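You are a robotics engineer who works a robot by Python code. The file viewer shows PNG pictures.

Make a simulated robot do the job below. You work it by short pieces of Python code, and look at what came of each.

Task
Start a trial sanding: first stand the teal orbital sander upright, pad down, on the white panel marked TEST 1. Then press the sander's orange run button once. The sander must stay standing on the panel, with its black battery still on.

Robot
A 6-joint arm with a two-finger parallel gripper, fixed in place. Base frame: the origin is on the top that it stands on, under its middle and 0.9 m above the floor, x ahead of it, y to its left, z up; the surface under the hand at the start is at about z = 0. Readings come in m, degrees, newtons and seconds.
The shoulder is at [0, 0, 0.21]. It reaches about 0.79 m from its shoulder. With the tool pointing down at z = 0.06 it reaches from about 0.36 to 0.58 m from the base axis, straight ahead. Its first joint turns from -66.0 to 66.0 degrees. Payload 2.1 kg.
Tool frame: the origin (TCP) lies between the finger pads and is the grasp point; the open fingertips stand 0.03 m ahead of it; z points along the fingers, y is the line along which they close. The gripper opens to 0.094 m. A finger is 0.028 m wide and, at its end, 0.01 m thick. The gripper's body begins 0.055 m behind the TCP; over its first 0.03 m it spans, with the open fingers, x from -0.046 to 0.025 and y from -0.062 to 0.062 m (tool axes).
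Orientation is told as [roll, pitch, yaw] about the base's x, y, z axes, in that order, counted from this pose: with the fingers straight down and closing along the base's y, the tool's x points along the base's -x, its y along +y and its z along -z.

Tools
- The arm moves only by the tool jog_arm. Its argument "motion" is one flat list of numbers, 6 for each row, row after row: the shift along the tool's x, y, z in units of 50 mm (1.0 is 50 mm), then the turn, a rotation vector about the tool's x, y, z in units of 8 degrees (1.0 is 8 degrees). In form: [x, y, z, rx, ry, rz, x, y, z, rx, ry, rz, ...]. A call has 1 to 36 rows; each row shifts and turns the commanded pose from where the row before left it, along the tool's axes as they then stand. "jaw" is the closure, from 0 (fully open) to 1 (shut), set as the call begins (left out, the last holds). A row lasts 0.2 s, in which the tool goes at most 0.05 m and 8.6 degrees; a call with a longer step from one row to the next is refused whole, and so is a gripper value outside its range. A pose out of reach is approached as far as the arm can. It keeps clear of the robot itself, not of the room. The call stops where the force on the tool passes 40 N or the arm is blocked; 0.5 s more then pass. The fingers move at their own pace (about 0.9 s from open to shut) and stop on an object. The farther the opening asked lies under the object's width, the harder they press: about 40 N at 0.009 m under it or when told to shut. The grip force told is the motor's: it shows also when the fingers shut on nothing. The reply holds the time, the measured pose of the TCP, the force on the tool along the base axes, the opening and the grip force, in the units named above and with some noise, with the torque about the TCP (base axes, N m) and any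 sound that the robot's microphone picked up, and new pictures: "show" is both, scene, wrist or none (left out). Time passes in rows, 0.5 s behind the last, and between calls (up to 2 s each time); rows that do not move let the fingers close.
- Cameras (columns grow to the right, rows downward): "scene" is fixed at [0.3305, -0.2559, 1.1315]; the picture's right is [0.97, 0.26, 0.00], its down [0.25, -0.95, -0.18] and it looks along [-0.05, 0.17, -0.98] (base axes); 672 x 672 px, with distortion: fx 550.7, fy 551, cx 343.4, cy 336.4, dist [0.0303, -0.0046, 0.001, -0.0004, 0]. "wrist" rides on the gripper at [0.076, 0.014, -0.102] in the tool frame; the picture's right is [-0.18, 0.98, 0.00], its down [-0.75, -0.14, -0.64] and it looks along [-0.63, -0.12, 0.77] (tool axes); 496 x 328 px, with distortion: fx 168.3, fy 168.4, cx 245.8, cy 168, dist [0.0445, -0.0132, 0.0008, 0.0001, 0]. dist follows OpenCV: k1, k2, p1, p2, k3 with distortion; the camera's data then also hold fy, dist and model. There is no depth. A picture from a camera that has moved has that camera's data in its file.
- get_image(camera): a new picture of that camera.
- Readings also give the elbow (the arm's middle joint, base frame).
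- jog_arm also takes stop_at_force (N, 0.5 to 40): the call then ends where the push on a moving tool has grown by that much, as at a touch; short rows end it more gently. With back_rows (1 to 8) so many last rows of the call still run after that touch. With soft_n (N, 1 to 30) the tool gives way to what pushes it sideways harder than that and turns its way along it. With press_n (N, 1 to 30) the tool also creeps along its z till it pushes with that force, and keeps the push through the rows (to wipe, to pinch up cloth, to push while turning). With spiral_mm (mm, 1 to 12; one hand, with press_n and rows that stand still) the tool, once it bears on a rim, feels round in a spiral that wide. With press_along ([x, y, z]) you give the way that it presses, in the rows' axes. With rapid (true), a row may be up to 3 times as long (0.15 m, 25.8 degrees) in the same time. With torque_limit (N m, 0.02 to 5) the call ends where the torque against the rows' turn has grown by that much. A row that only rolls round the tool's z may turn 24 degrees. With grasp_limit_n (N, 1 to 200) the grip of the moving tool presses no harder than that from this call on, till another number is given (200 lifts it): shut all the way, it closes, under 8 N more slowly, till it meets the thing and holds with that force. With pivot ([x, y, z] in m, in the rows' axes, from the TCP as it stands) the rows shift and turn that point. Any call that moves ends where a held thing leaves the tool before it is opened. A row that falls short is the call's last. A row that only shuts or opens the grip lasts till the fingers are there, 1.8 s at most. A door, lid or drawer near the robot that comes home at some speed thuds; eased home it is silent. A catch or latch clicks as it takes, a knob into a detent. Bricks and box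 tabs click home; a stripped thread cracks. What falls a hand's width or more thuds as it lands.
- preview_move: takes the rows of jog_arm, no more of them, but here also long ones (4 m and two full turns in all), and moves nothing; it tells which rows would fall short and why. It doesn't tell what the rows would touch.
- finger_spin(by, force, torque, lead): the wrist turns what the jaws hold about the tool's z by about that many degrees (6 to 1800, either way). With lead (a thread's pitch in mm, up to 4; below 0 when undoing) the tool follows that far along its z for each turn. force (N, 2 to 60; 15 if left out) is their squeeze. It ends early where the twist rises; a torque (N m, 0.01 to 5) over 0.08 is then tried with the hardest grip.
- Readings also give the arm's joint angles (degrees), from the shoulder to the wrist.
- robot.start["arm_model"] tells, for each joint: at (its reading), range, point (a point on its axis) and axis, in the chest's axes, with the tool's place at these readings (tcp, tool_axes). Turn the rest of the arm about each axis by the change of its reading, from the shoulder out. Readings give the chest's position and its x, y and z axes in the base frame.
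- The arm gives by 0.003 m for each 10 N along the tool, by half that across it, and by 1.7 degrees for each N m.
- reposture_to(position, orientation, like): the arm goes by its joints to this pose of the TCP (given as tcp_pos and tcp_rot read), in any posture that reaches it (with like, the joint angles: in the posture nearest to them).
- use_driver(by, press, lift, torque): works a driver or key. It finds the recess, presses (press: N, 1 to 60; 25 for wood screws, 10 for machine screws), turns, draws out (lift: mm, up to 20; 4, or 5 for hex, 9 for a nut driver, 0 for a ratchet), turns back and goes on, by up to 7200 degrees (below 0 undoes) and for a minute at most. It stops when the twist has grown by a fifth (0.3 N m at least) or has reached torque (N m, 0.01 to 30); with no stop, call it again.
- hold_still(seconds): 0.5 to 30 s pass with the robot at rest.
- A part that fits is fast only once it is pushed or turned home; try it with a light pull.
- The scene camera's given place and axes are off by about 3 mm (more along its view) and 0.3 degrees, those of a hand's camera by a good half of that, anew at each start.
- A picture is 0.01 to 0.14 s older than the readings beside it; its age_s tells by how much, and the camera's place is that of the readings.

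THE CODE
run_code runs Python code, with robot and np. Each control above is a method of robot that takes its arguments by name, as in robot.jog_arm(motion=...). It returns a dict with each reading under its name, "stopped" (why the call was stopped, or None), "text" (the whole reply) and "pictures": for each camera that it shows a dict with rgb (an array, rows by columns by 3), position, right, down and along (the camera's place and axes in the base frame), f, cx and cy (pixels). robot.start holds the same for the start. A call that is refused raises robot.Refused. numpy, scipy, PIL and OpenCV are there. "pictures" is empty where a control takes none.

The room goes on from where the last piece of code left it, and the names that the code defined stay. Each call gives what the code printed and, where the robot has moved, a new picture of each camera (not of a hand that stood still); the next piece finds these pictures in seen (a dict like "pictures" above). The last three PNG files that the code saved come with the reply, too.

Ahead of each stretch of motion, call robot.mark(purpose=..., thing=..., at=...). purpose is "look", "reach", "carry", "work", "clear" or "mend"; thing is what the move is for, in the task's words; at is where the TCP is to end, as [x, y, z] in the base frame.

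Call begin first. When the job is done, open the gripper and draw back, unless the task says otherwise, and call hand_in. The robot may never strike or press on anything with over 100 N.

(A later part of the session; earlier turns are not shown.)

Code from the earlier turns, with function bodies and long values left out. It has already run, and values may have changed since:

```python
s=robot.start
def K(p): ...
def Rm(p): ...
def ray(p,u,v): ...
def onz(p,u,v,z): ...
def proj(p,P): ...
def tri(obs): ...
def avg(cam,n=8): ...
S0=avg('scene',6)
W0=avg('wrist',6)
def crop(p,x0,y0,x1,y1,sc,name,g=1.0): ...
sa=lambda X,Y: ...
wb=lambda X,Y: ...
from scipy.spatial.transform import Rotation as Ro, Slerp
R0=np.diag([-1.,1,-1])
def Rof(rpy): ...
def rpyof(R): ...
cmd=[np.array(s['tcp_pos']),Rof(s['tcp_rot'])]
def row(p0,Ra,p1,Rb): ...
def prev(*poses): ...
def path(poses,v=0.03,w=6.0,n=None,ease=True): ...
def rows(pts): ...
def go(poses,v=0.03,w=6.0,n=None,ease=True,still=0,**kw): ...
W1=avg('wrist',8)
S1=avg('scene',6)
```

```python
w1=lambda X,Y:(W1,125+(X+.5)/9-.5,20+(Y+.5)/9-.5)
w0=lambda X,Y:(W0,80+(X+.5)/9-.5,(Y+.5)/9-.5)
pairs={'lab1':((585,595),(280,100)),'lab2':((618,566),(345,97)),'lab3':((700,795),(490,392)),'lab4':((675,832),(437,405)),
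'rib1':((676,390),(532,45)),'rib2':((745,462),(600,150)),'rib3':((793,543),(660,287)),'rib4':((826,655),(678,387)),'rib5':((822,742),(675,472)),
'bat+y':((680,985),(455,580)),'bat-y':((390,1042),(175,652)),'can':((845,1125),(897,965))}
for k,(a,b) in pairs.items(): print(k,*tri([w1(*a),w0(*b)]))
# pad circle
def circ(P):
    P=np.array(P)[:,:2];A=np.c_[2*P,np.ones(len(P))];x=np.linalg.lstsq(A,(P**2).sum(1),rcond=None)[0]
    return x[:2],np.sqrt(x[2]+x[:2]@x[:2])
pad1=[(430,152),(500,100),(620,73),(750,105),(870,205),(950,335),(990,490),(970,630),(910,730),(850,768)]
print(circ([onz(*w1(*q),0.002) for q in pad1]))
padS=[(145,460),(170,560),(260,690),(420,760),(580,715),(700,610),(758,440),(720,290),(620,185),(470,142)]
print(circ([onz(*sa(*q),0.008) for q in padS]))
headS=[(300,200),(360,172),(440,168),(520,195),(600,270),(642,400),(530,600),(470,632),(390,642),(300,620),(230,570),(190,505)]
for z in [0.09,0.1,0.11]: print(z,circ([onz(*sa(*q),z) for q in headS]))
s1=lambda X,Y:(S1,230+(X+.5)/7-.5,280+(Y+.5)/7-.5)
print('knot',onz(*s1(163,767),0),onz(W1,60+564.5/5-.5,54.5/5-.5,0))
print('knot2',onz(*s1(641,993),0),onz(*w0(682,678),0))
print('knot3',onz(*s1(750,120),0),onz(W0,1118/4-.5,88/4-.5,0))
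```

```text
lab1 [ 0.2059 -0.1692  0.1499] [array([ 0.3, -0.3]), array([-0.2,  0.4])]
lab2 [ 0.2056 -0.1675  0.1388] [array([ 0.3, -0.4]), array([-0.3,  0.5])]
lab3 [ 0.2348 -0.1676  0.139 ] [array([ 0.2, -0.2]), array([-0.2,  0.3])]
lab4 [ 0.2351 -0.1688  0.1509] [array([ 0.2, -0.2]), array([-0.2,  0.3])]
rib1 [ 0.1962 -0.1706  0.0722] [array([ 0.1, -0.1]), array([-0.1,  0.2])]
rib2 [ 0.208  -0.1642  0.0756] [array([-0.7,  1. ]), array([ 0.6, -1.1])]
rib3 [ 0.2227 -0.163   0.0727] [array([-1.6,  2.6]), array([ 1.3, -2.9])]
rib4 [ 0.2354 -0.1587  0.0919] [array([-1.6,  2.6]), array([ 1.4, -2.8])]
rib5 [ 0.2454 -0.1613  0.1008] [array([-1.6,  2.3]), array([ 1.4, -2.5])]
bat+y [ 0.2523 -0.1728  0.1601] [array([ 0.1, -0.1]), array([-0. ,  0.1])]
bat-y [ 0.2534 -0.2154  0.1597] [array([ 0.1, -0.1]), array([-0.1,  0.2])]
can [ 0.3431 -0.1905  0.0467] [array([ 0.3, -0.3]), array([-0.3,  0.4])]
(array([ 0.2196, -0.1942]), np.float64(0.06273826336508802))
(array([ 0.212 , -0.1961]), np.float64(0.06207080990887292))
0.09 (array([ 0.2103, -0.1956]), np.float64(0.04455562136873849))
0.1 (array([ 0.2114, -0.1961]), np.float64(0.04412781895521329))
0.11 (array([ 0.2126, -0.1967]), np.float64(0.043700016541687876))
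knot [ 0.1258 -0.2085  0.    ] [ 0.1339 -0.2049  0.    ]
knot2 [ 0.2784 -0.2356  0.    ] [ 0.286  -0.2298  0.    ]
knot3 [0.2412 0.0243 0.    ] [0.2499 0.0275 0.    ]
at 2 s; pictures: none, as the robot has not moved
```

```python
for a,b in [((745,462),(532,45)),((793,543),(600,150)),((826,655),(660,287)),((822,742),(678,387)),((808,805),(675,472))]:
    X,e=tri([w1(*a),w0(*b)]); print(X,e,np.hypot(X[0]-.22,X[1]+.194))
C=np.array([0.220,-0.194])
def rz(o,zs): 
    return [round(float(np.linalg.norm(onz(*o,z)[:2]-C)),4) for z in zs]
zs=[0.02,0.03,0.04,0.05,0.06,0.08,0.1,0.11,0.12,0.13]
print(zs)
print('teal lower rim')
for q in [(620,45),(700,135),(755,235),(778,340),(750,450)]: print(rz(w0(*q),zs))
for q in [(650,322),(730,370),(790,450),(820,530)]: print(rz(w1(*q),zs))
print('pale line')
for q in [(505,10),(570,95),(640,205),(683,335),(697,430),(665,530)]: print(rz(w0(*q),zs))
for q in [(630,345),(710,420),(772,495),(818,595)]: print(rz(w1(*q),zs))
print('highlight')
for q in [(480,60),(570,180),(620,320),(628,420)]: print(rz(w0(*q),zs))
for q in [(660,440),(735,530),(775,640)]: print(rz(w1(*q),zs))
print('skirt')
for q in [(800,10),(880,140),(930,300),(920,480),(850,580)]: print(rz(w0(*q),zs))
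for q in [(600,138),(750,175),(880,320),(950,520),(900,690)]: print(rz(w1(*q),zs))
def ony(p,u,v,y):
    d=ray(p,u,v); o=np.array(p['position']); return o+d*(y-o[1])/d[1]
print('button top outer mid',ony(*w1(388,178),-0.194),'inner mid',ony(*w1(410,250),-0.194))
print('housing top outer mid',ony(*w1(372,272),-0.194))
print('plate top mid',ony(*w1(365,358),-0.194))
```

```text
[ 0.2016 -0.1544  0.1106] [array([ 0.2, -0.3]), array([-0.2,  0.4])] 0.04362449284845399
[ 0.2125 -0.1514  0.1102] [array([ 0.1, -0.2]), array([-0.1,  0.3])] 0.04329420525089087
[ 0.2274 -0.151   0.111 ] [array([ 0.2, -0.2]), array([-0.1,  0.3])] 0.04368204416777504
[ 0.2386 -0.1545  0.1123] [array([ 0.5, -0.5]), array([-0.4,  0.6])] 0.04364463079338677
[ 0.2478 -0.16    0.1124] [array([ 0.2, -0.2]), array([-0.2,  0.3])] 0.043895616544236946
[0.02, 0.03, 0.04, 0.05, 0.06, 0.08, 0.1, 0.11, 0.12, 0.13]
teal lower rim
[0.0327, 0.0338, 0.0352, 0.0371, 0.0394, 0.0446, 0.0507, 0.0539, 0.0573, 0.0607]
[0.0284, 0.0311, 0.034, 0.0371, 0.0403, 0.047, 0.054, 0.0575, 0.0611, 0.0647]
[0.0268, 0.0304, 0.034, 0.0376, 0.0413, 0.0486, 0.0558, 0.0595, 0.0631, 0.0668]
[0.0273, 0.0306, 0.034, 0.0375, 0.041, 0.0481, 0.0553, 0.0589, 0.0625, 0.0661]
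[0.0304, 0.0317, 0.0335, 0.0356, 0.038, 0.0437, 0.05, 0.0534, 0.0568, 0.0604]
[0.0303, 0.0318, 0.0335, 0.0353, 0.0372, 0.0412, 0.0455, 0.0478, 0.05, 0.0523]
[0.0285, 0.0308, 0.0331, 0.0354, 0.0378, 0.0425, 0.0472, 0.0496, 0.052, 0.0544]
[0.0281, 0.0303, 0.0326, 0.0349, 0.0373, 0.042, 0.0467, 0.0491, 0.0515, 0.0539]
[0.0302, 0.0317, 0.0333, 0.035, 0.0369, 0.0409, 0.0451, 0.0474, 0.0496, 0.0519]
pale line
[0.0359, 0.0346, 0.0338, 0.0337, 0.0341, 0.0368, 0.0414, 0.0443, 0.0474, 0.0508]
[0.0245, 0.0244, 0.025, 0.0264, 0.0284, 0.0338, 0.0404, 0.044, 0.0477, 0.0516]
[0.0117, 0.0144, 0.0177, 0.0213, 0.0251, 0.033, 0.041, 0.0451, 0.0492, 0.0533]
[0.0117, 0.0144, 0.0177, 0.0214, 0.0252, 0.033, 0.0411, 0.0452, 0.0493, 0.0534]
[0.0242, 0.0246, 0.0257, 0.0275, 0.0298, 0.0355, 0.0422, 0.0458, 0.0495, 0.0533]
[0.0411, 0.0392, 0.0378, 0.037, 0.0367, 0.0381, 0.0416, 0.044, 0.0468, 0.0499]
[0.0266, 0.028, 0.0295, 0.0312, 0.0331, 0.0372, 0.0417, 0.044, 0.0464, 0.0488]
[0.0192, 0.0219, 0.0245, 0.0271, 0.0298, 0.0351, 0.0404, 0.043, 0.0457, 0.0484]
[0.0218, 0.024, 0.0262, 0.0286, 0.031, 0.0359, 0.041, 0.0435, 0.0461, 0.0487]
[0.0318, 0.0322, 0.033, 0.0339, 0.0351, 0.0381, 0.0418, 0.0438, 0.0459, 0.0482]
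highlight
[0.0323, 0.03, 0.0283, 0.0273, 0.0271, 0.0292, 0.034, 0.0371, 0.0405, 0.0441]
[0.0141, 0.0131, 0.0135, 0.0153, 0.0181, 0.0252, 0.0332, 0.0374, 0.0416, 0.0459]
[0.0077, 0.0064, 0.0079, 0.0111, 0.015, 0.0234, 0.0321, 0.0365, 0.0409, 0.0454]
[0.0236, 0.0216, 0.0205, 0.0205, 0.0214, 0.0259, 0.0324, 0.0362, 0.0401, 0.0442]
[0.0121, 0.0143, 0.0168, 0.0194, 0.0221, 0.0277, 0.0335, 0.0363, 0.0393, 0.0422]
[0.0139, 0.0157, 0.0178, 0.0201, 0.0226, 0.028, 0.0335, 0.0363, 0.0392, 0.0421]
[0.0295, 0.0287, 0.0283, 0.0284, 0.0288, 0.0308, 0.034, 0.036, 0.0382, 0.0405]
skirt
[0.0562, 0.0583, 0.0605, 0.0628, 0.0652, 0.0702, 0.0754, 0.0781, 0.0808, 0.0836]
[0.0563, 0.059, 0.0617, 0.0645, 0.0672, 0.0728, 0.0785, 0.0813, 0.0841, 0.087]
[0.0565, 0.0593, 0.0622, 0.065, 0.0679, 0.0736, 0.0793, 0.0822, 0.085, 0.0879]
[0.0567, 0.0588, 0.0609, 0.0632, 0.0655, 0.0704, 0.0756, 0.0782, 0.0809, 0.0837]
[0.0563, 0.0569, 0.0577, 0.0589, 0.0602, 0.0635, 0.0676, 0.0699, 0.0723, 0.0749]
[0.0554, 0.0559, 0.0565, 0.0572, 0.0579, 0.0598, 0.062, 0.0632, 0.0645, 0.0659]
[0.0565, 0.0577, 0.059, 0.0604, 0.0617, 0.0645, 0.0673, 0.0688, 0.0703, 0.0718]
[0.0544, 0.056, 0.0576, 0.0592, 0.0607, 0.0639, 0.0671, 0.0687, 0.0703, 0.0719]
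[0.0555, 0.0563, 0.0572, 0.0582, 0.0592, 0.0615, 0.064, 0.0653, 0.0667, 0.0681]
[0.054, 0.0532, 0.0526, 0.0522, 0.052, 0.0522, 0.0532, 0.054, 0.055, 0.0562]
button top outer mid [ 0.165  -0.194   0.0938] inner mid [ 0.1726 -0.194   0.0961]
housing top outer mid [ 0.1735 -0.194   0.1118]
plate top mid [ 0.181  -0.194   0.1248]
at 2 s; pictures: none, as the robot has not moved
```

```python
def bez(P,rs,k=12):
    P=[cmd[0]]+[np.array(p,float) for p in P]
    sl=Slerp([0,1],Ro.from_matrix([cmd[1],Rof(rs) if np.ndim(rs)==1 else rs]))
    out=[]
    for t in np.linspace(0,1,k+1)[1:]:
        Q=P
        while len(Q)>1: Q=[(1-t)*a+t*b for a,b in zip(Q[:-1],Q[1:])]
        out.append((Q[0],sl(t).as_matrix()))
    return out
robot.mark(purpose="reach",thing="teal orbital sander",at=[0.220,-0.194,0.117])
r=go(bez([[0.222,-0.19,0.24],[0.220,-0.194,0.225],[0.220,-0.194,0.18]],[0,0,1.5]),v=0.025)
W2=avg('wrist',8);S2=avg('scene',4)
print(W2['position'])
crop(W2,140,30,360,220,5,'a.png',0.6)
```

```text
clock: 3.7
tcp_pos: [0.2188, -0.1929, 0.1808]
tcp_rot: [-0.2, 0.2, 1.5]
contact_force: [-1.2, 0.6, 0.2]
torque: [0.01, 0.02, -0.02]
opening: 0.0939
finger_force: 0.0
joint angles: [41.2, -10.4, 0.0, 108.3, -0.3, 90.0, -42.8]
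elbow: [-0.0334, 0.0326, 0.4542]
joints allow a turn about the tool's z of: [210.0, -130.0]
chest position: [0.0011, 0.0003, 0.2102]
chest axes: [[1.0, 0.0, 0.0], [0.0, 1.0, 0.0], [0.0, 0.0, 1.0]]
cmd [ 0.22  -0.194  0.18 ] [0.  0.  1.5]
[ 0.1425 -0.1821  0.2848]
at 4 s; pictures: scene, wrist, a.png
```

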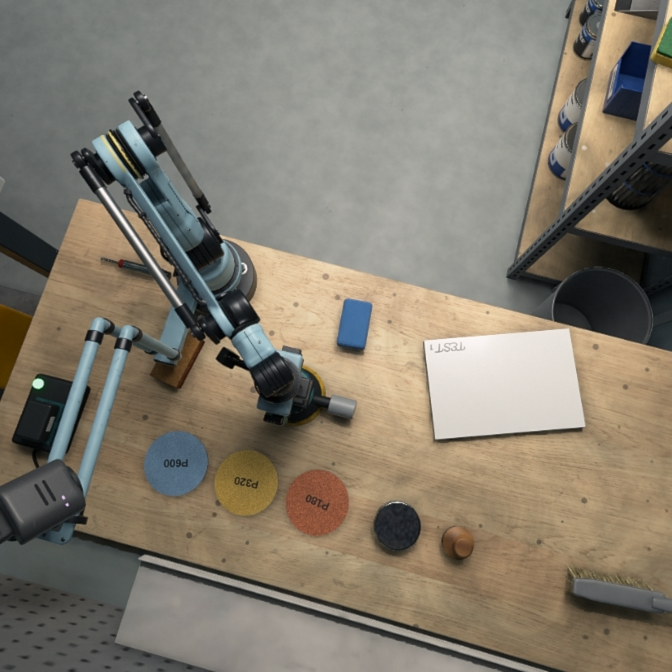

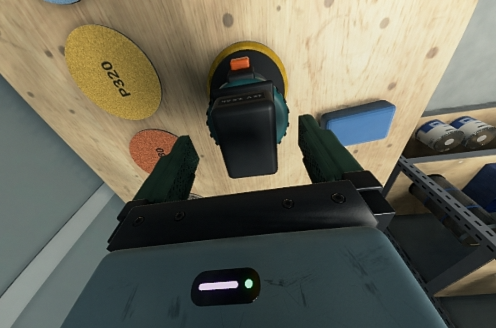

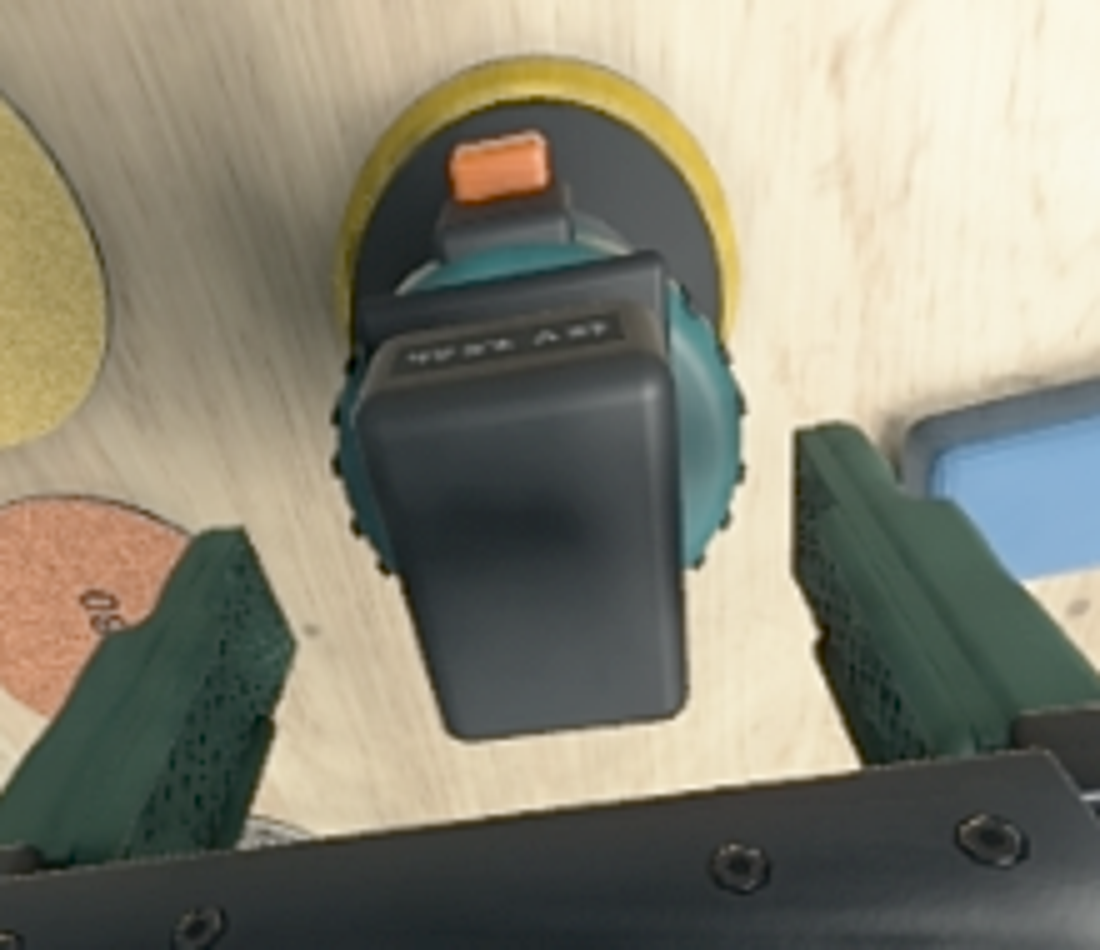

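```python
w2=lambda X,Y:(W2,140+(X+.5)/5-.5,30+(Y+.5)/5-.5)
zt=0.1808-0.03
for q in [(243,527),(297,645),(795,430),(792,570)]: print('tip',onz(*w2(*q),zt))
ribs=[(345,365),(333,412),(333,467),(352,527),(381,570),(700,566),(731,522),(747,470),(747,408),(733,365),(708,320)]
for z in [0.108,0.111,0.114]: print(z,circ([onz(*w2(*q),z) for q in ribs]))
print(onz(*w2(338,440),0.111),onz(*w2(742,440),0.111))
print('pad',circ([onz(*w2(*q),0.002) for q in [(335,300),(350,205),(410,110),(530,55),(640,90),(715,180),(742,280)]]))
print('plate',tri([w2(660,255),w1(578,312)]),tri([w2(358,302),w1(170,398)]))
crop(W2,215,45,275,100,16,'a.png',0.6)
crop(W1,145,25,205,80,16,'b.png',0.6)
```

```text
tip [ 0.2072 -0.2446  0.1508]
tip [ 0.2336 -0.2439  0.1508]
tip [ 0.2044 -0.1487  0.1508]
tip [ 0.2313 -0.148   0.1508]
0.108 (array([ 0.2249, -0.1938]), np.float64(0.04615841515966757))
0.111 (array([ 0.2235, -0.1936]), np.float64(0.04537518413320167))
0.114 (array([ 0.2221, -0.1934]), np.float64(0.044591953106738434))
[ 0.2096 -0.2352  0.111 ] [ 0.2231 -0.1498  0.111 ]
pad (array([ 0.2216, -0.1935]), np.float64(0.06314072957021263))
plate (array([ 0.1812, -0.1663,  0.1246]), [array([ 0. , -0.1]), array([0. , 0.1])]) (array([ 0.1806, -0.2198,  0.1248]), [array([-0.1,  0.2]), array([ 0. , -0.2])])
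at 4 s; pictures: a.png, b.png
```

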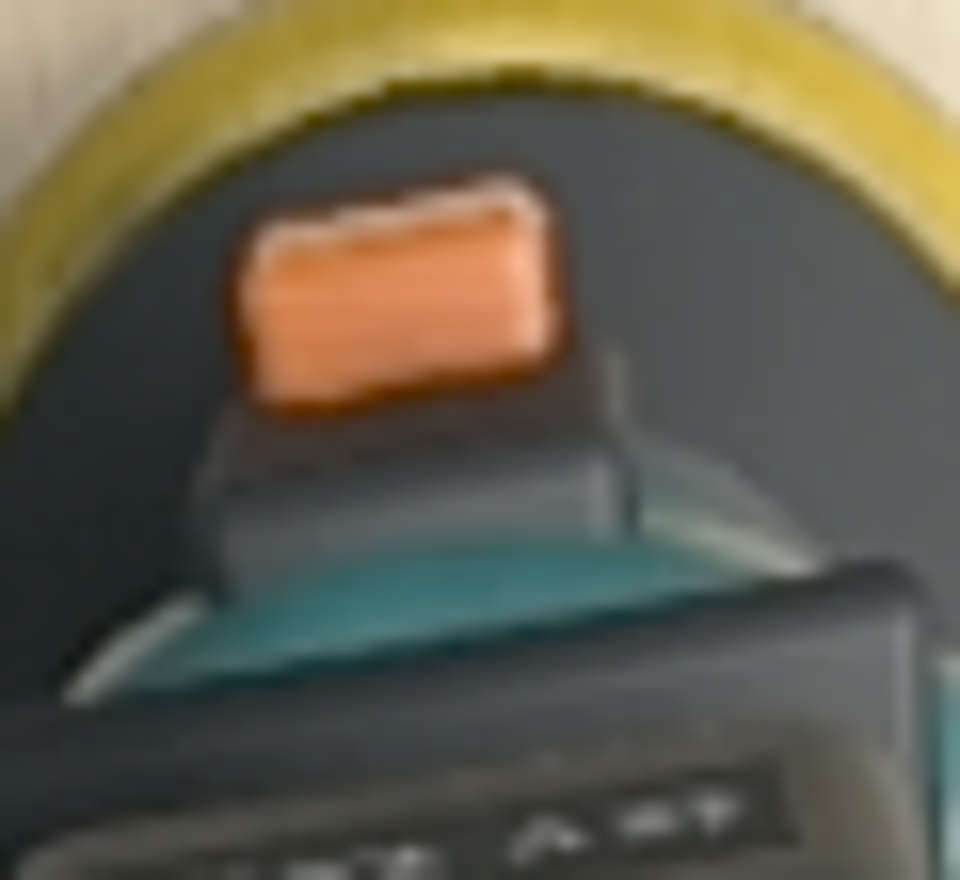

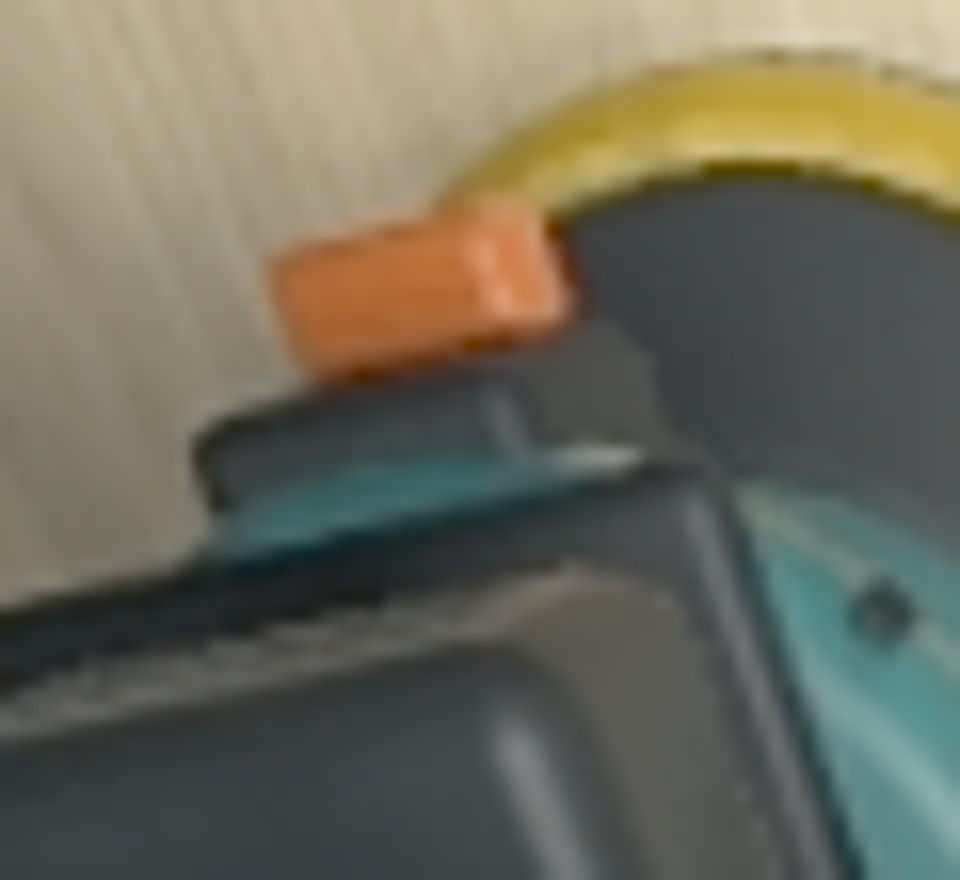

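```python
b2=lambda X,Y:(W2,215+(X+.5)/16-.5,45+(Y+.5)/16-.5)
b1=lambda X,Y:(W1,145+(X+.5)/16-.5,25+(Y+.5)/16-.5)
print('btn top inner -y',tri([b2(262,415),b1(310,385)]))
print('btn top inner +y',tri([b2(535,372),b1(510,342)]))
print('btn top outer -y',tri([b2(235,280),b1(268,265)]))
print('btn top outer +y',tri([b2(520,235),b1(475,215)]))
print('btn bot outer +y',tri([b2(530,175),b1(535,200)]))
print('housing +y',tri([b2(605,455),b1(490,380)]),'-y',tri([b2(200,510),b1(195,445)]))
robot.mark(purpose="reach",thing="teal orbital sander",at=[0.2225,-0.1918,0.117])
r=go([([0.2225,-0.1918,0.162],[0,0,1.2]),([0.2225,-0.1918,0.117],[0,0,1.2])],v=0.005,ease=False,stop_at_force=6,still=2)
W3=avg('wrist',6)
crop(W3,140,30,360,260,4,'a.png',0.6)
```

```text
btn top inner -y (array([ 0.1727, -0.2021,  0.0961]), [array([ 0.1, -0.4]), array([0. , 0.4])])
btn top inner +y (array([ 0.1728, -0.1853,  0.0982]), [array([ 0.1, -0.4]), array([0. , 0.3])])
btn top outer -y (array([ 0.1658, -0.2023,  0.0944]), [array([ 0.1, -0.7]), array([0. , 0.6])])
btn top outer +y (array([ 0.1658, -0.1851,  0.0968]), [array([ 0.2, -0.8]), array([0. , 0.7])])
btn bot outer +y (array([ 0.1651, -0.1845,  0.0831]), [array([ 0. , -0.1]), array([0. , 0.1])])
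housing +y (array([ 0.1743, -0.1817,  0.116 ]), [array([ 0.1, -0.5]), array([0. , 0.4])]) -y (array([ 0.1741, -0.2048,  0.1137]), [array([ 0.1, -0.2]), array([0. , 0.2])])
clock: 6.8
tcp_pos: [0.2234, -0.1905, 0.1178]
tcp_rot: [-0.2, 0.2, 1.0]
contact_force: [0.0, 0.3, -0.7]
mean force: [-0.13, -0.04, -0.04]
torque: [0.01, 0.0, 0.0]
opening: 0.0939
finger_force: 0.1
joint angles: [40.4, -2.2, 0.0, 125.7, -0.3, 90.0, -41.5]
elbow: [-0.0047, 0.0073, 0.4594]
joints allow a turn about the tool's z of: [210.0, -130.0]
chest position: [0.0011, 0.0003, 0.2102]
chest axes: [[1.0, 0.0, 0.0], [0.0, 1.0, 0.0], [0.0, 0.0, 1.0]]
cmd [ 0.2225 -0.1918  0.117 ] [0.  0.  1.2]
at 7 s; pictures: scene, wrist, a.png
```

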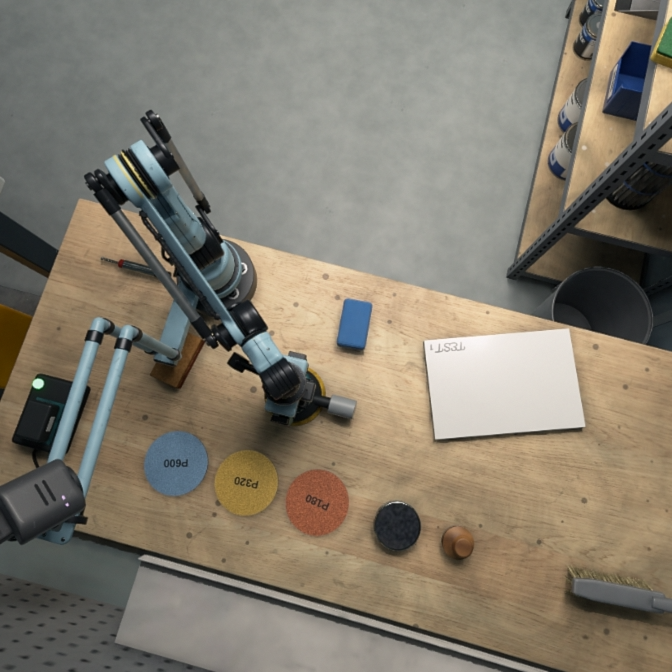

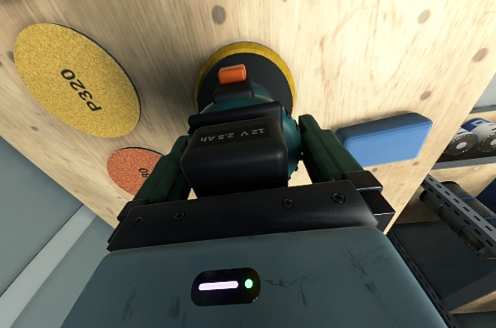

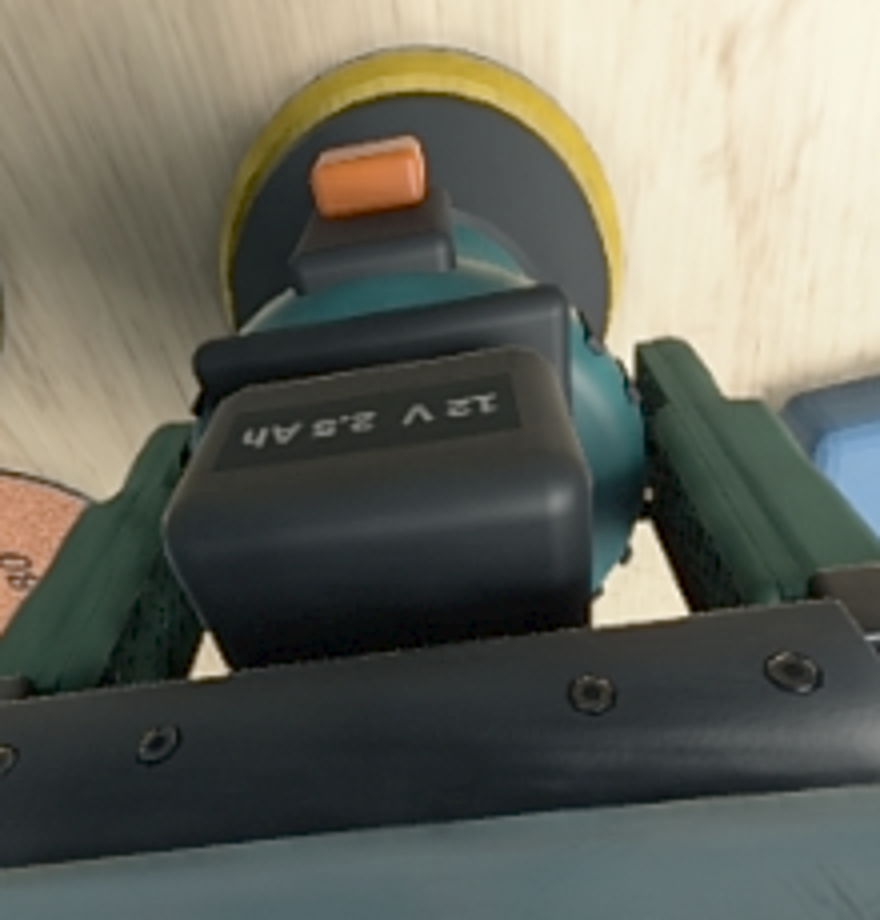

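```python
r=robot.jog_arm(motion=[0.0]*6,jaw=1.0); print(r['text'])
if 0.078<r['opening']<0.092 and r['finger_force']>25:
    robot.mark(purpose="carry",thing="teal orbital sander",at=[0.56,-0.085,0.13])
    r=go([([0.2225,-0.1918,0.14],[0,0,1.2]),([0.228,-0.190,0.16],[0,0,1.2])],v=0.014,still=2)
    W4=avg('wrist',6)
    crop(W4,140,30,360,260,4,'a.png',0.6)
```

```text
clock: 8.1
tcp_pos: [0.2231, -0.1902, 0.118]
tcp_rot: [-0.2, -0.2, 1.0]
contact_force: [0.3, -0.1, 0.9]
mean force: [-0.07, 0.53, -0.07]
torque: [-0.06, 0.09, 0.0]
opening: 0.0868
finger_force: 40.1
joint angles: [40.5, -2.6, 0.0, 125.6, -0.1, 89.8, -41.5]
elbow: [-0.0062, 0.0067, 0.4589]
joints allow a turn about the tool's z of: [210.0, -130.0]
chest position: [0.0011, 0.0003, 0.2102]
chest axes: [[1.0, 0.0, 0.0], [0.0, 1.0, 0.0], [0.0, 0.0, 1.0]]
clock: 9.8
tcp_pos: [0.2275, -0.1892, 0.1598]
tcp_rot: [-0.1, -0.3, 1.0]
contact_force: [0.9, -0.7, -9.7]
mean force: [0.07, 0.0, -9.52]
torque: [-0.01, 0.01, 0.04]
opening: 0.0868
finger_force: 40.2
joint angles: [39.8, -7.9, 0.0, 113.8, 0.1, 89.8, -40.8]
elbow: [-0.0269, 0.021, 0.4577]
joints allow a turn about the tool's z of: [210.0, -130.0]
chest position: [0.0011, 0.0003, 0.2102]
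chest axes: [[1.0, 0.0, -0.0001], [0.0, 1.0, 0.0], [0.0001, 0.0, 1.0]]
cmd [ 0.228 -0.19   0.16 ] [0.  0.  1.2]
at 10 s; pictures: scene, wrist, a.png
```

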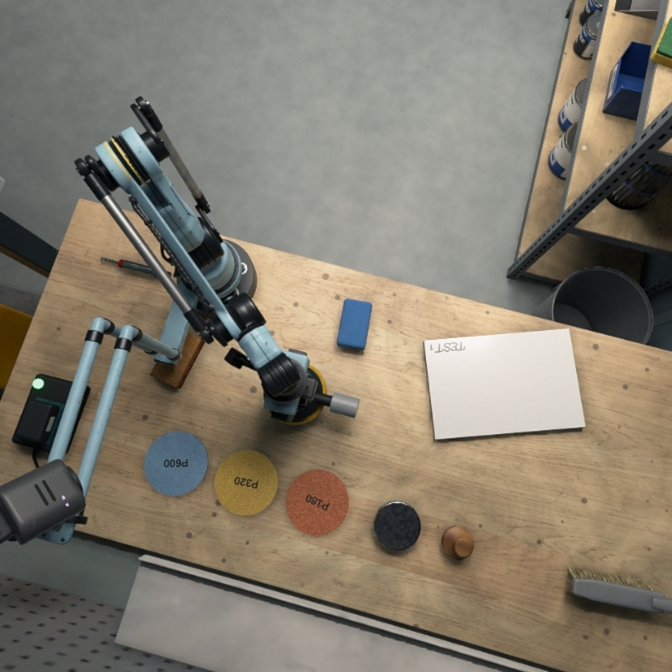

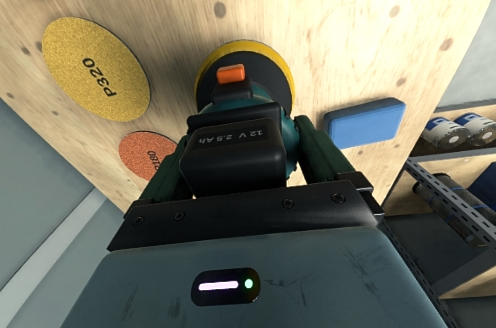

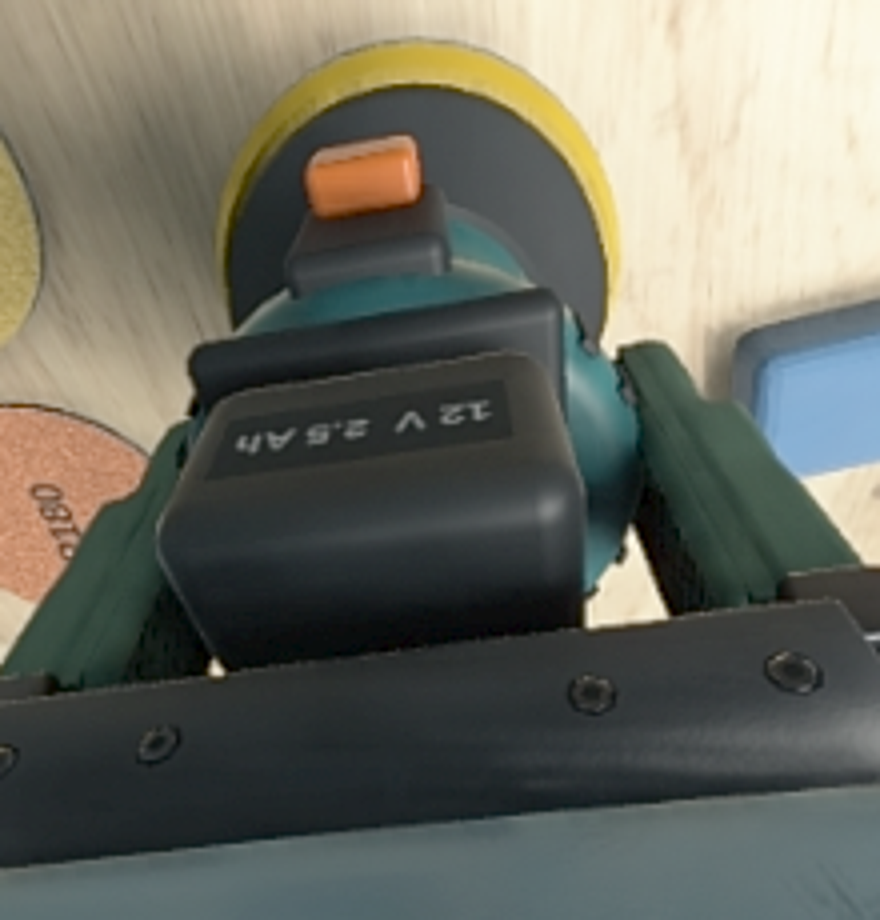

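```python
crop(W0,195,115,305,205,10,'a.png');crop(W1,220,140,320,205,10,'b.png')
for x in [0.565,0.572,0.58]:
    y=-0.0625+(x-0.623)*0.358
    print(x,y,prev(([x-0.03,y,0.17],[0,0,0]),([x,y,0.15],[0,0,0]),([x,y,0.125],[0,0,0])))
for th in [30,40,50]:
    print(th,prev(([0.56,-0.082,0.13],[0,0,0]),([0.55,-0.082,0.2],[0,-10,0]),([0.47,-0.082,0.2],[0,-th,0]),([0.46,-0.082,0.12],[0,-th,0]),([0.5,-0.082,0.12],[0,-th,0])))
```

```text
0.565 -0.08326400000000002 every row is in reach
0.572 -0.08075800000000001 every row is in reach
0.58 -0.07789400000000002 would fall short: row 2 (row 2: the arm is stretched; short by 0.005 m and 0.0 degrees; another posture of the arm reaches the last pose)
30 every row is in reach
40 every row is in reach
50 every row is in reach
at 10 s; pictures: scene, wrist, a.png, b.png
```

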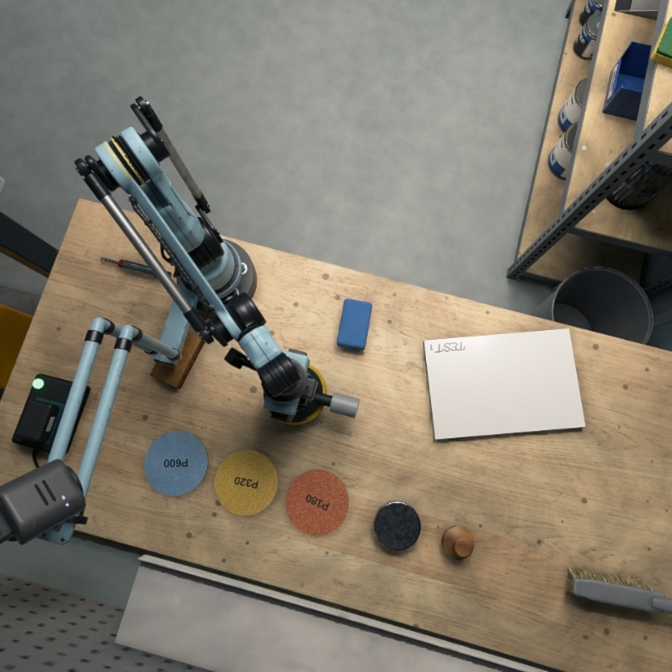

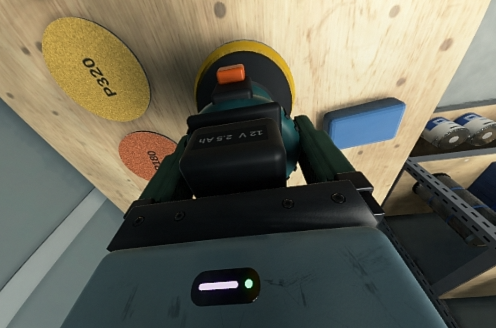

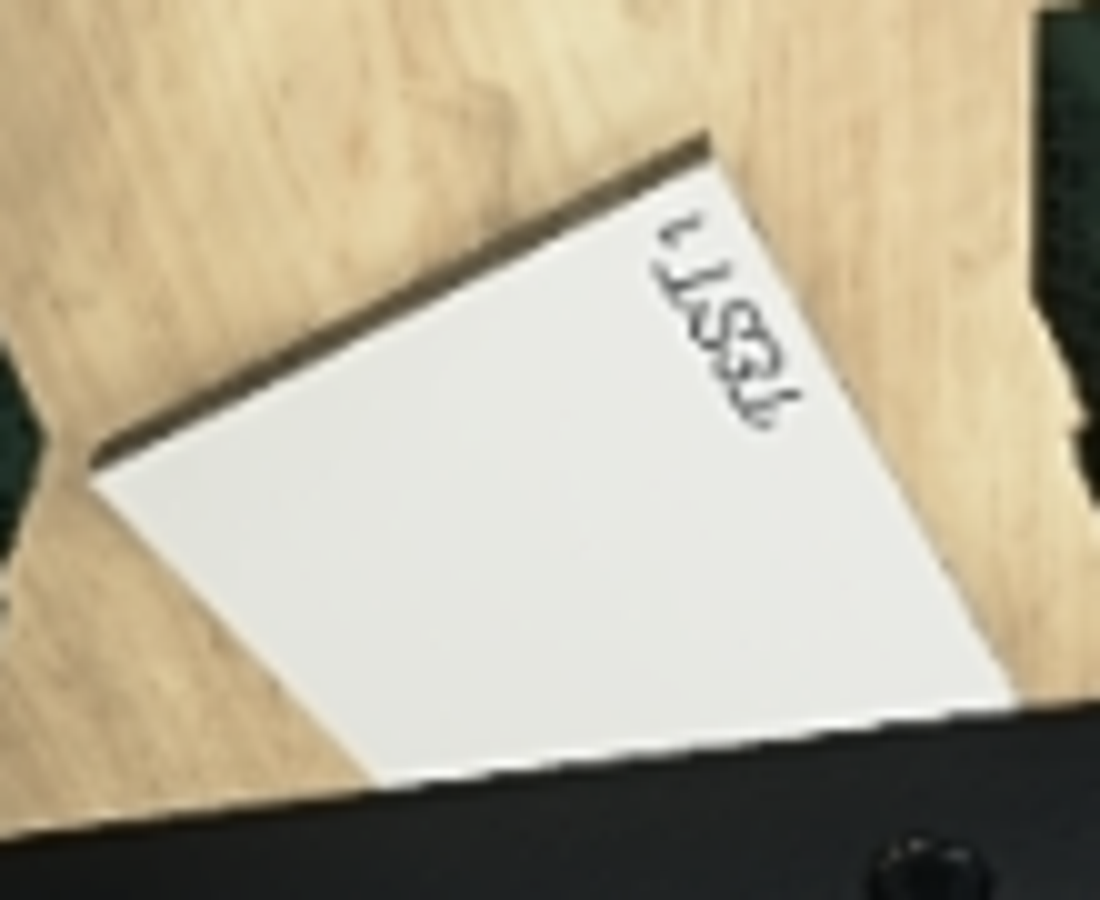

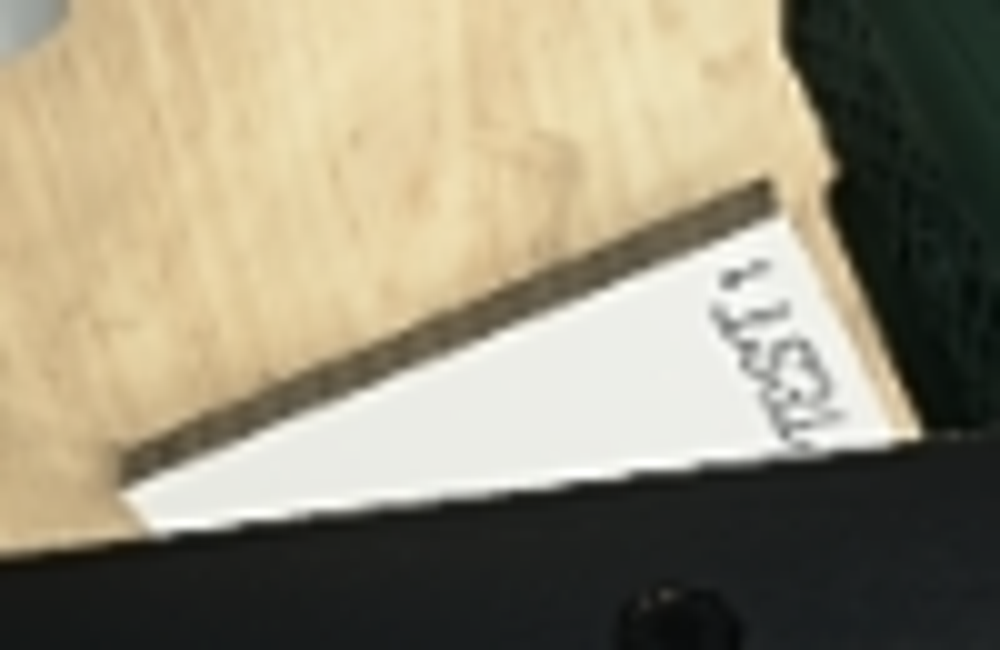

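```python
pa=lambda X,Y:(W0,195+(X+.5)/10-.5,115+(Y+.5)/10-.5)
pb=lambda X,Y:(W1,220+(X+.5)/10-.5,140+(Y+.5)/10-.5)
print(tri([pa(714,160),pb(780,215)]),tri([pa(708,128),pb(770,175)]))
print(tri([pa(88,478),pb(122,492)]),tri([pa(100,445),pb(122,455)]))
for f,b,t in [(pa,(708,128),(714,160)),(pb,(770,175),(780,215)),(pb,(122,455),(122,492))]:
    B=onz(*f(*b),0);o=f(*t);d=ray(*o);c=o[0]['position'];print(B,c+d*(B[0]-c[0])/d[0])
```

```text
(array([ 0.4505, -0.0182,  0.0083]), [array([-0.2,  0.2]), array([ 0.2, -0.2])]) (array([ 0.448, -0.018, -0.005]), [array([-0.1,  0.1]), array([ 0.1, -0.1])])
(array([ 0.5131, -0.2061,  0.0149]), [array([0., 0.]), array([-0.,  0.])]) (array([ 0.515 , -0.2071, -0.0027]), [array([-0.2,  0.2]), array([ 0.2, -0.2])])
[ 0.4452 -0.0179  0.    ] [ 0.4452 -0.0179  0.0172]
[ 0.4443 -0.0194 -0.    ] [ 0.4443 -0.0207  0.0164]
[ 0.513 -0.207  0.   ] [ 0.513 -0.206  0.015]
at 10 s; pictures: none, as the robot has not moved
```

```python
robot.mark(purpose="carry",thing="teal orbital sander",at=[0.568,-0.082,0.134])
pl=bez([[0.27,-0.178,0.185],[0.53,-0.094,0.19],[0.568,-0.082,0.165],[0.568,-0.082,0.145]],[0,0,1.2])
t=prev(*pl);print(t)
if 'every row' in t:
    r=go(pl,v=0.03)
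    if r['contact_force'][2]<-7.5 and not r['stopped']:
        r=go([([0.568,-0.082,0.127],[0,0,1.2])],v=0.002,ease=False,stop_at_force=7)
W5=avg('wrist',6)
crop(W5,100,0,400,260,4,'a.png',0.7)
```

```text
every row is in reach
clock: 13.8
tcp_pos: [0.5682, -0.0813, 0.1464]
tcp_rot: [-0.1, -0.2, 1.0]
contact_force: [-0.1, -0.6, -10.3]
torque: [-0.02, 0.03, 0.03]
opening: 0.0868
finger_force: 40.4
joint angles: [8.2, 63.6, 0.0, 85.3, -0.1, 89.9, -9.2]
elbow: [0.2224, -0.0334, 0.3189]
joints allow a turn about the tool's z of: [180.0, -160.0]
chest position: [0.0011, 0.0003, 0.2102]
chest axes: [[1.0, 0.0, -0.0001], [0.0, 1.0, 0.0], [0.0001, 0.0, 1.0]]
cmd [ 0.568 -0.082  0.145] [0.  0.  1.2]
clock: 15.5
tcp_pos: [0.5681, -0.0818, 0.1397]
tcp_rot: [-0.1, -0.2, 1.0]
contact_force: [0.4, 0.0, -8.6]
torque: [-0.04, -0.02, 0.0]
opening: 0.0868
finger_force: 39.2
joint angles: [8.2, 63.3, 0.0, 86.8, -0.1, 89.9, -9.2]
elbow: [0.2218, -0.0339, 0.3248]
joints allow a turn about the tool's z of: [180.0, -160.0]
chest position: [0.0011, 0.0003, 0.2102]
chest axes: [[1.0, 0.0, -0.0001], [0.0, 1.0, 0.0], [0.0001, 0.0, 1.0]]
stopped in row 6: the force on the tool changed by as much as was asked; the commanded pose now lies on the row's line, as far along as the tool got
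cmd [ 0.5681 -0.0818  0.1397] [-0.1 -0.2  1. ]
at 15 s; pictures: scene, wrist, a.png
```

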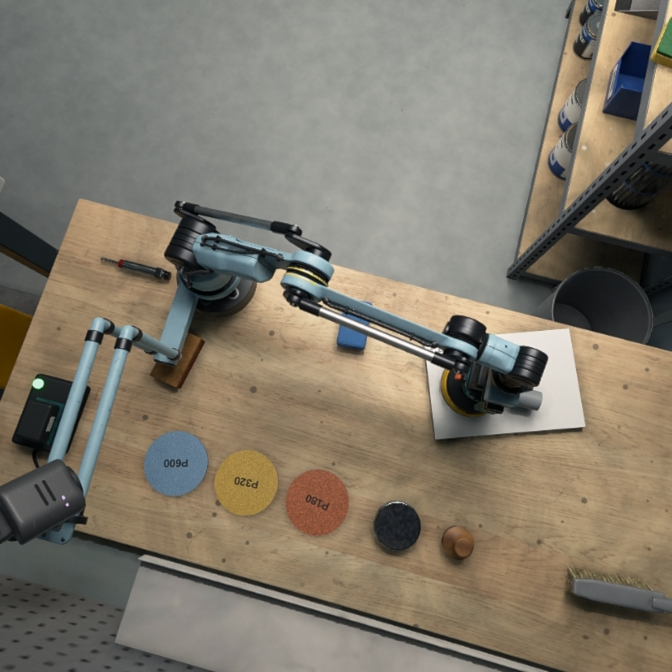

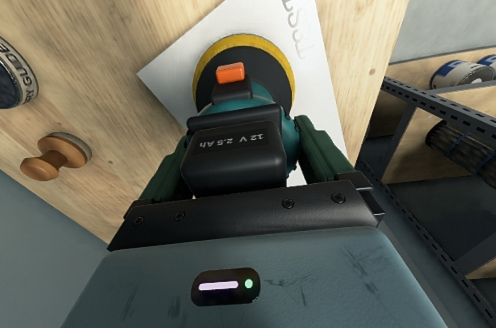

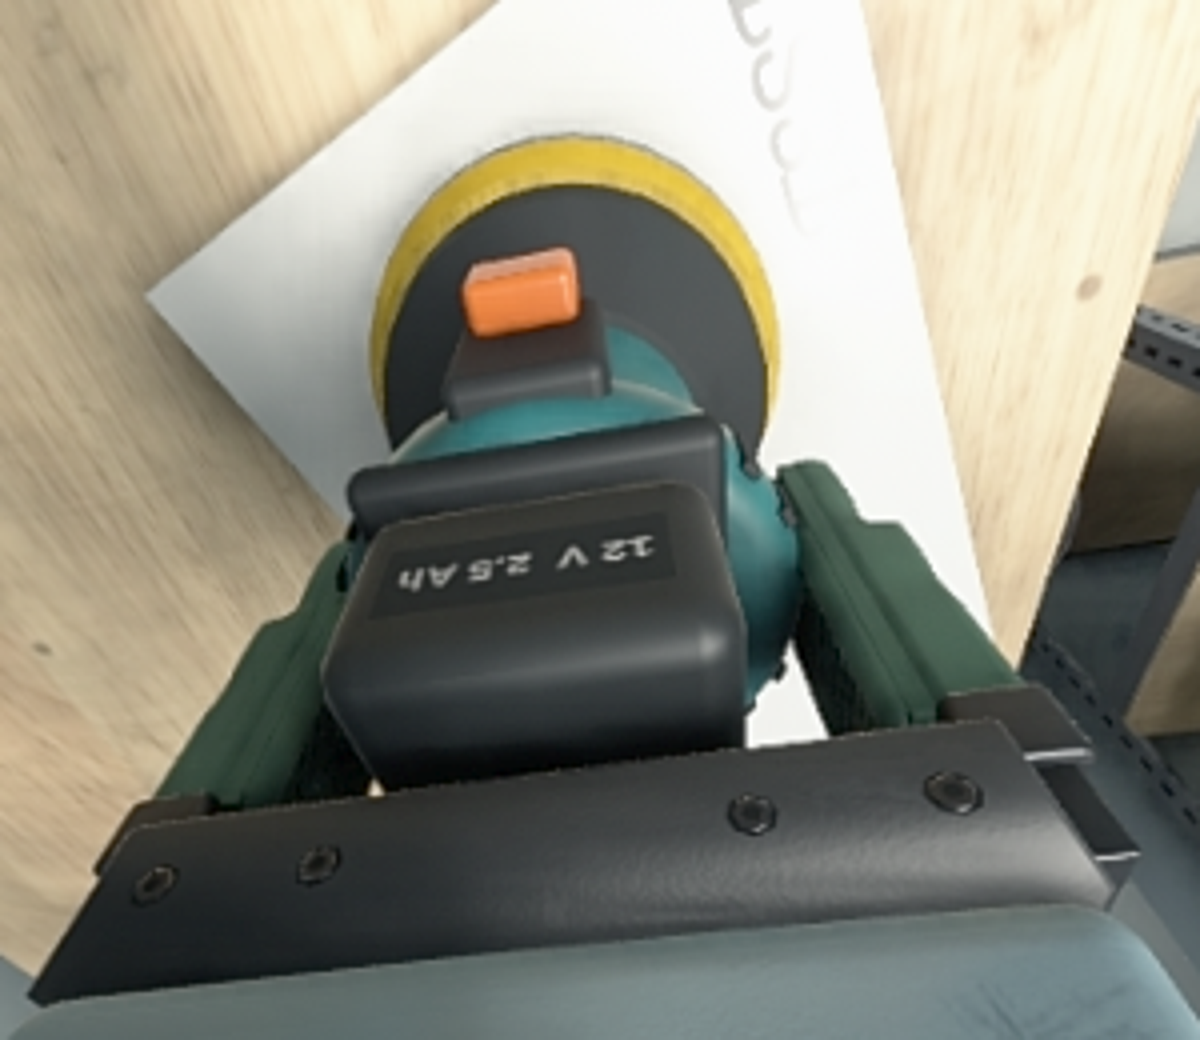

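```python
cmd[0]=np.array([0.568,-0.082,0.139]);cmd[1]=Rof([0,0,1.2])
robot.mark(purpose="carry",thing="teal orbital sander",at=[0.563,-0.082,0.134])
r=go([([0.563,-0.082,0.1335],[0,0,1.2])],n=3,ease=False,still=3)
W6=avg('wrist',6)
crop(W6,140,30,360,260,4,'a.png',0.6)
```

```text
clock: 16.7
tcp_pos: [0.5617, -0.0814, 0.1365]
tcp_rot: [-0.5, -0.2, 1.0]
contact_force: [-0.4, 0.6, -2.7]
mean force: [-0.78, -0.05, -3.05]
torque: [-0.19, -0.09, -0.06]
opening: 0.0868
finger_force: 39.5
joint angles: [8.1, 60.3, 0.0, 90.3, -0.4, 89.7, -9.1]
elbow: [0.2129, -0.0315, 0.3319]
joints allow a turn about the tool's z of: [180.0, -160.0]
chest position: [0.0011, 0.0003, 0.2102]
chest axes: [[1.0, 0.0, 0.0], [0.0, 1.0, 0.0], [0.0, 0.0, 1.0]]
cmd [ 0.563  -0.082   0.1335] [0.  0.  1.2]
at 17 s; pictures: scene, wrist, a.png
```

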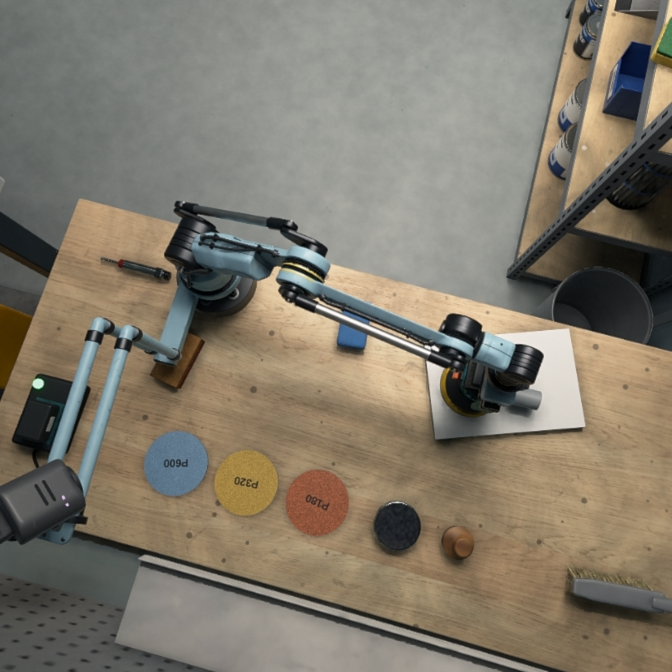

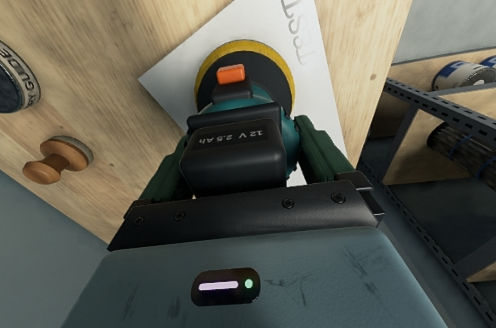

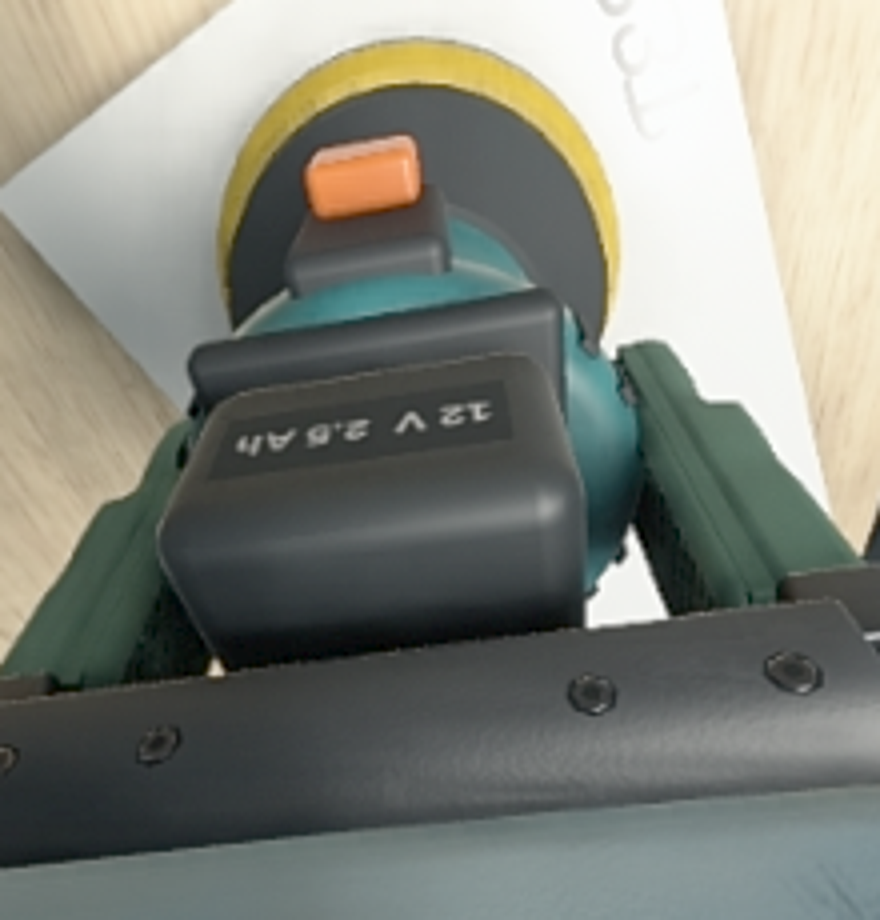

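```python
robot.mark(purpose="clear",thing="teal orbital sander",at=[0.468,-0.084,0.148])
r=robot.jog_arm(motion=[0.0]*6,jaw=0.0); print(r['text'])
if r['opening']>0.092 and np.linalg.norm(r['contact_force'])<3:
    r=go(bez([[0.560,-0.082,0.165],[0.51,-0.083,0.175],[0.468,-0.084,0.148]],[0,-20,1.2]),v=0.022)
    W7=avg('wrist',6)
    crop(W7,140,30,360,220,5,'a.png',0.6)
```

```text
clock: 18.4
tcp_pos: [0.5632, -0.0812, 0.1372]
tcp_rot: [-0.4, -0.3, 1.0]
contact_force: [0.2, 0.4, 0.1]
mean force: [-0.43, -0.15, -2.85]
torque: [0.0, 0.0, 0.0]
opening: 0.0941
finger_force: 0.1
joint angles: [8.1, 60.4, 0.0, 90.0, -0.4, 89.7, -9.1]
elbow: [0.2129, -0.0315, 0.3319]
joints allow a turn about the tool's z of: [180.0, -160.0]
chest position: [0.0011, 0.0003, 0.2102]
chest axes: [[1.0, 0.0, 0.0], [0.0, 1.0, 0.0], [0.0, 0.0, 1.0]]
clock: 20.6
tcp_pos: [0.4678, -0.0842, 0.1492]
tcp_rot: [-0.1, -20.1, 1.0]
contact_force: [-0.4, -0.4, -0.1]
torque: [0.02, -0.01, 0.0]
opening: 0.0941
finger_force: 0.1
joint angles: [11.9, 20.0, 0.0, 116.5, 4.5, 70.4, -13.7]
elbow: [0.0829, -0.0178, 0.445]
joints allow a turn about the tool's z of: [180.0, -150.0]
chest position: [0.0011, 0.0003, 0.2102]
chest axes: [[1.0, 0.0, 0.0], [0.0, 1.0, 0.0], [0.0, 0.0, 1.0]]
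cmd [ 0.468 -0.084  0.148] [ -0.  -20.    1.2]
at 21 s; pictures: scene, wrist, a.png
```

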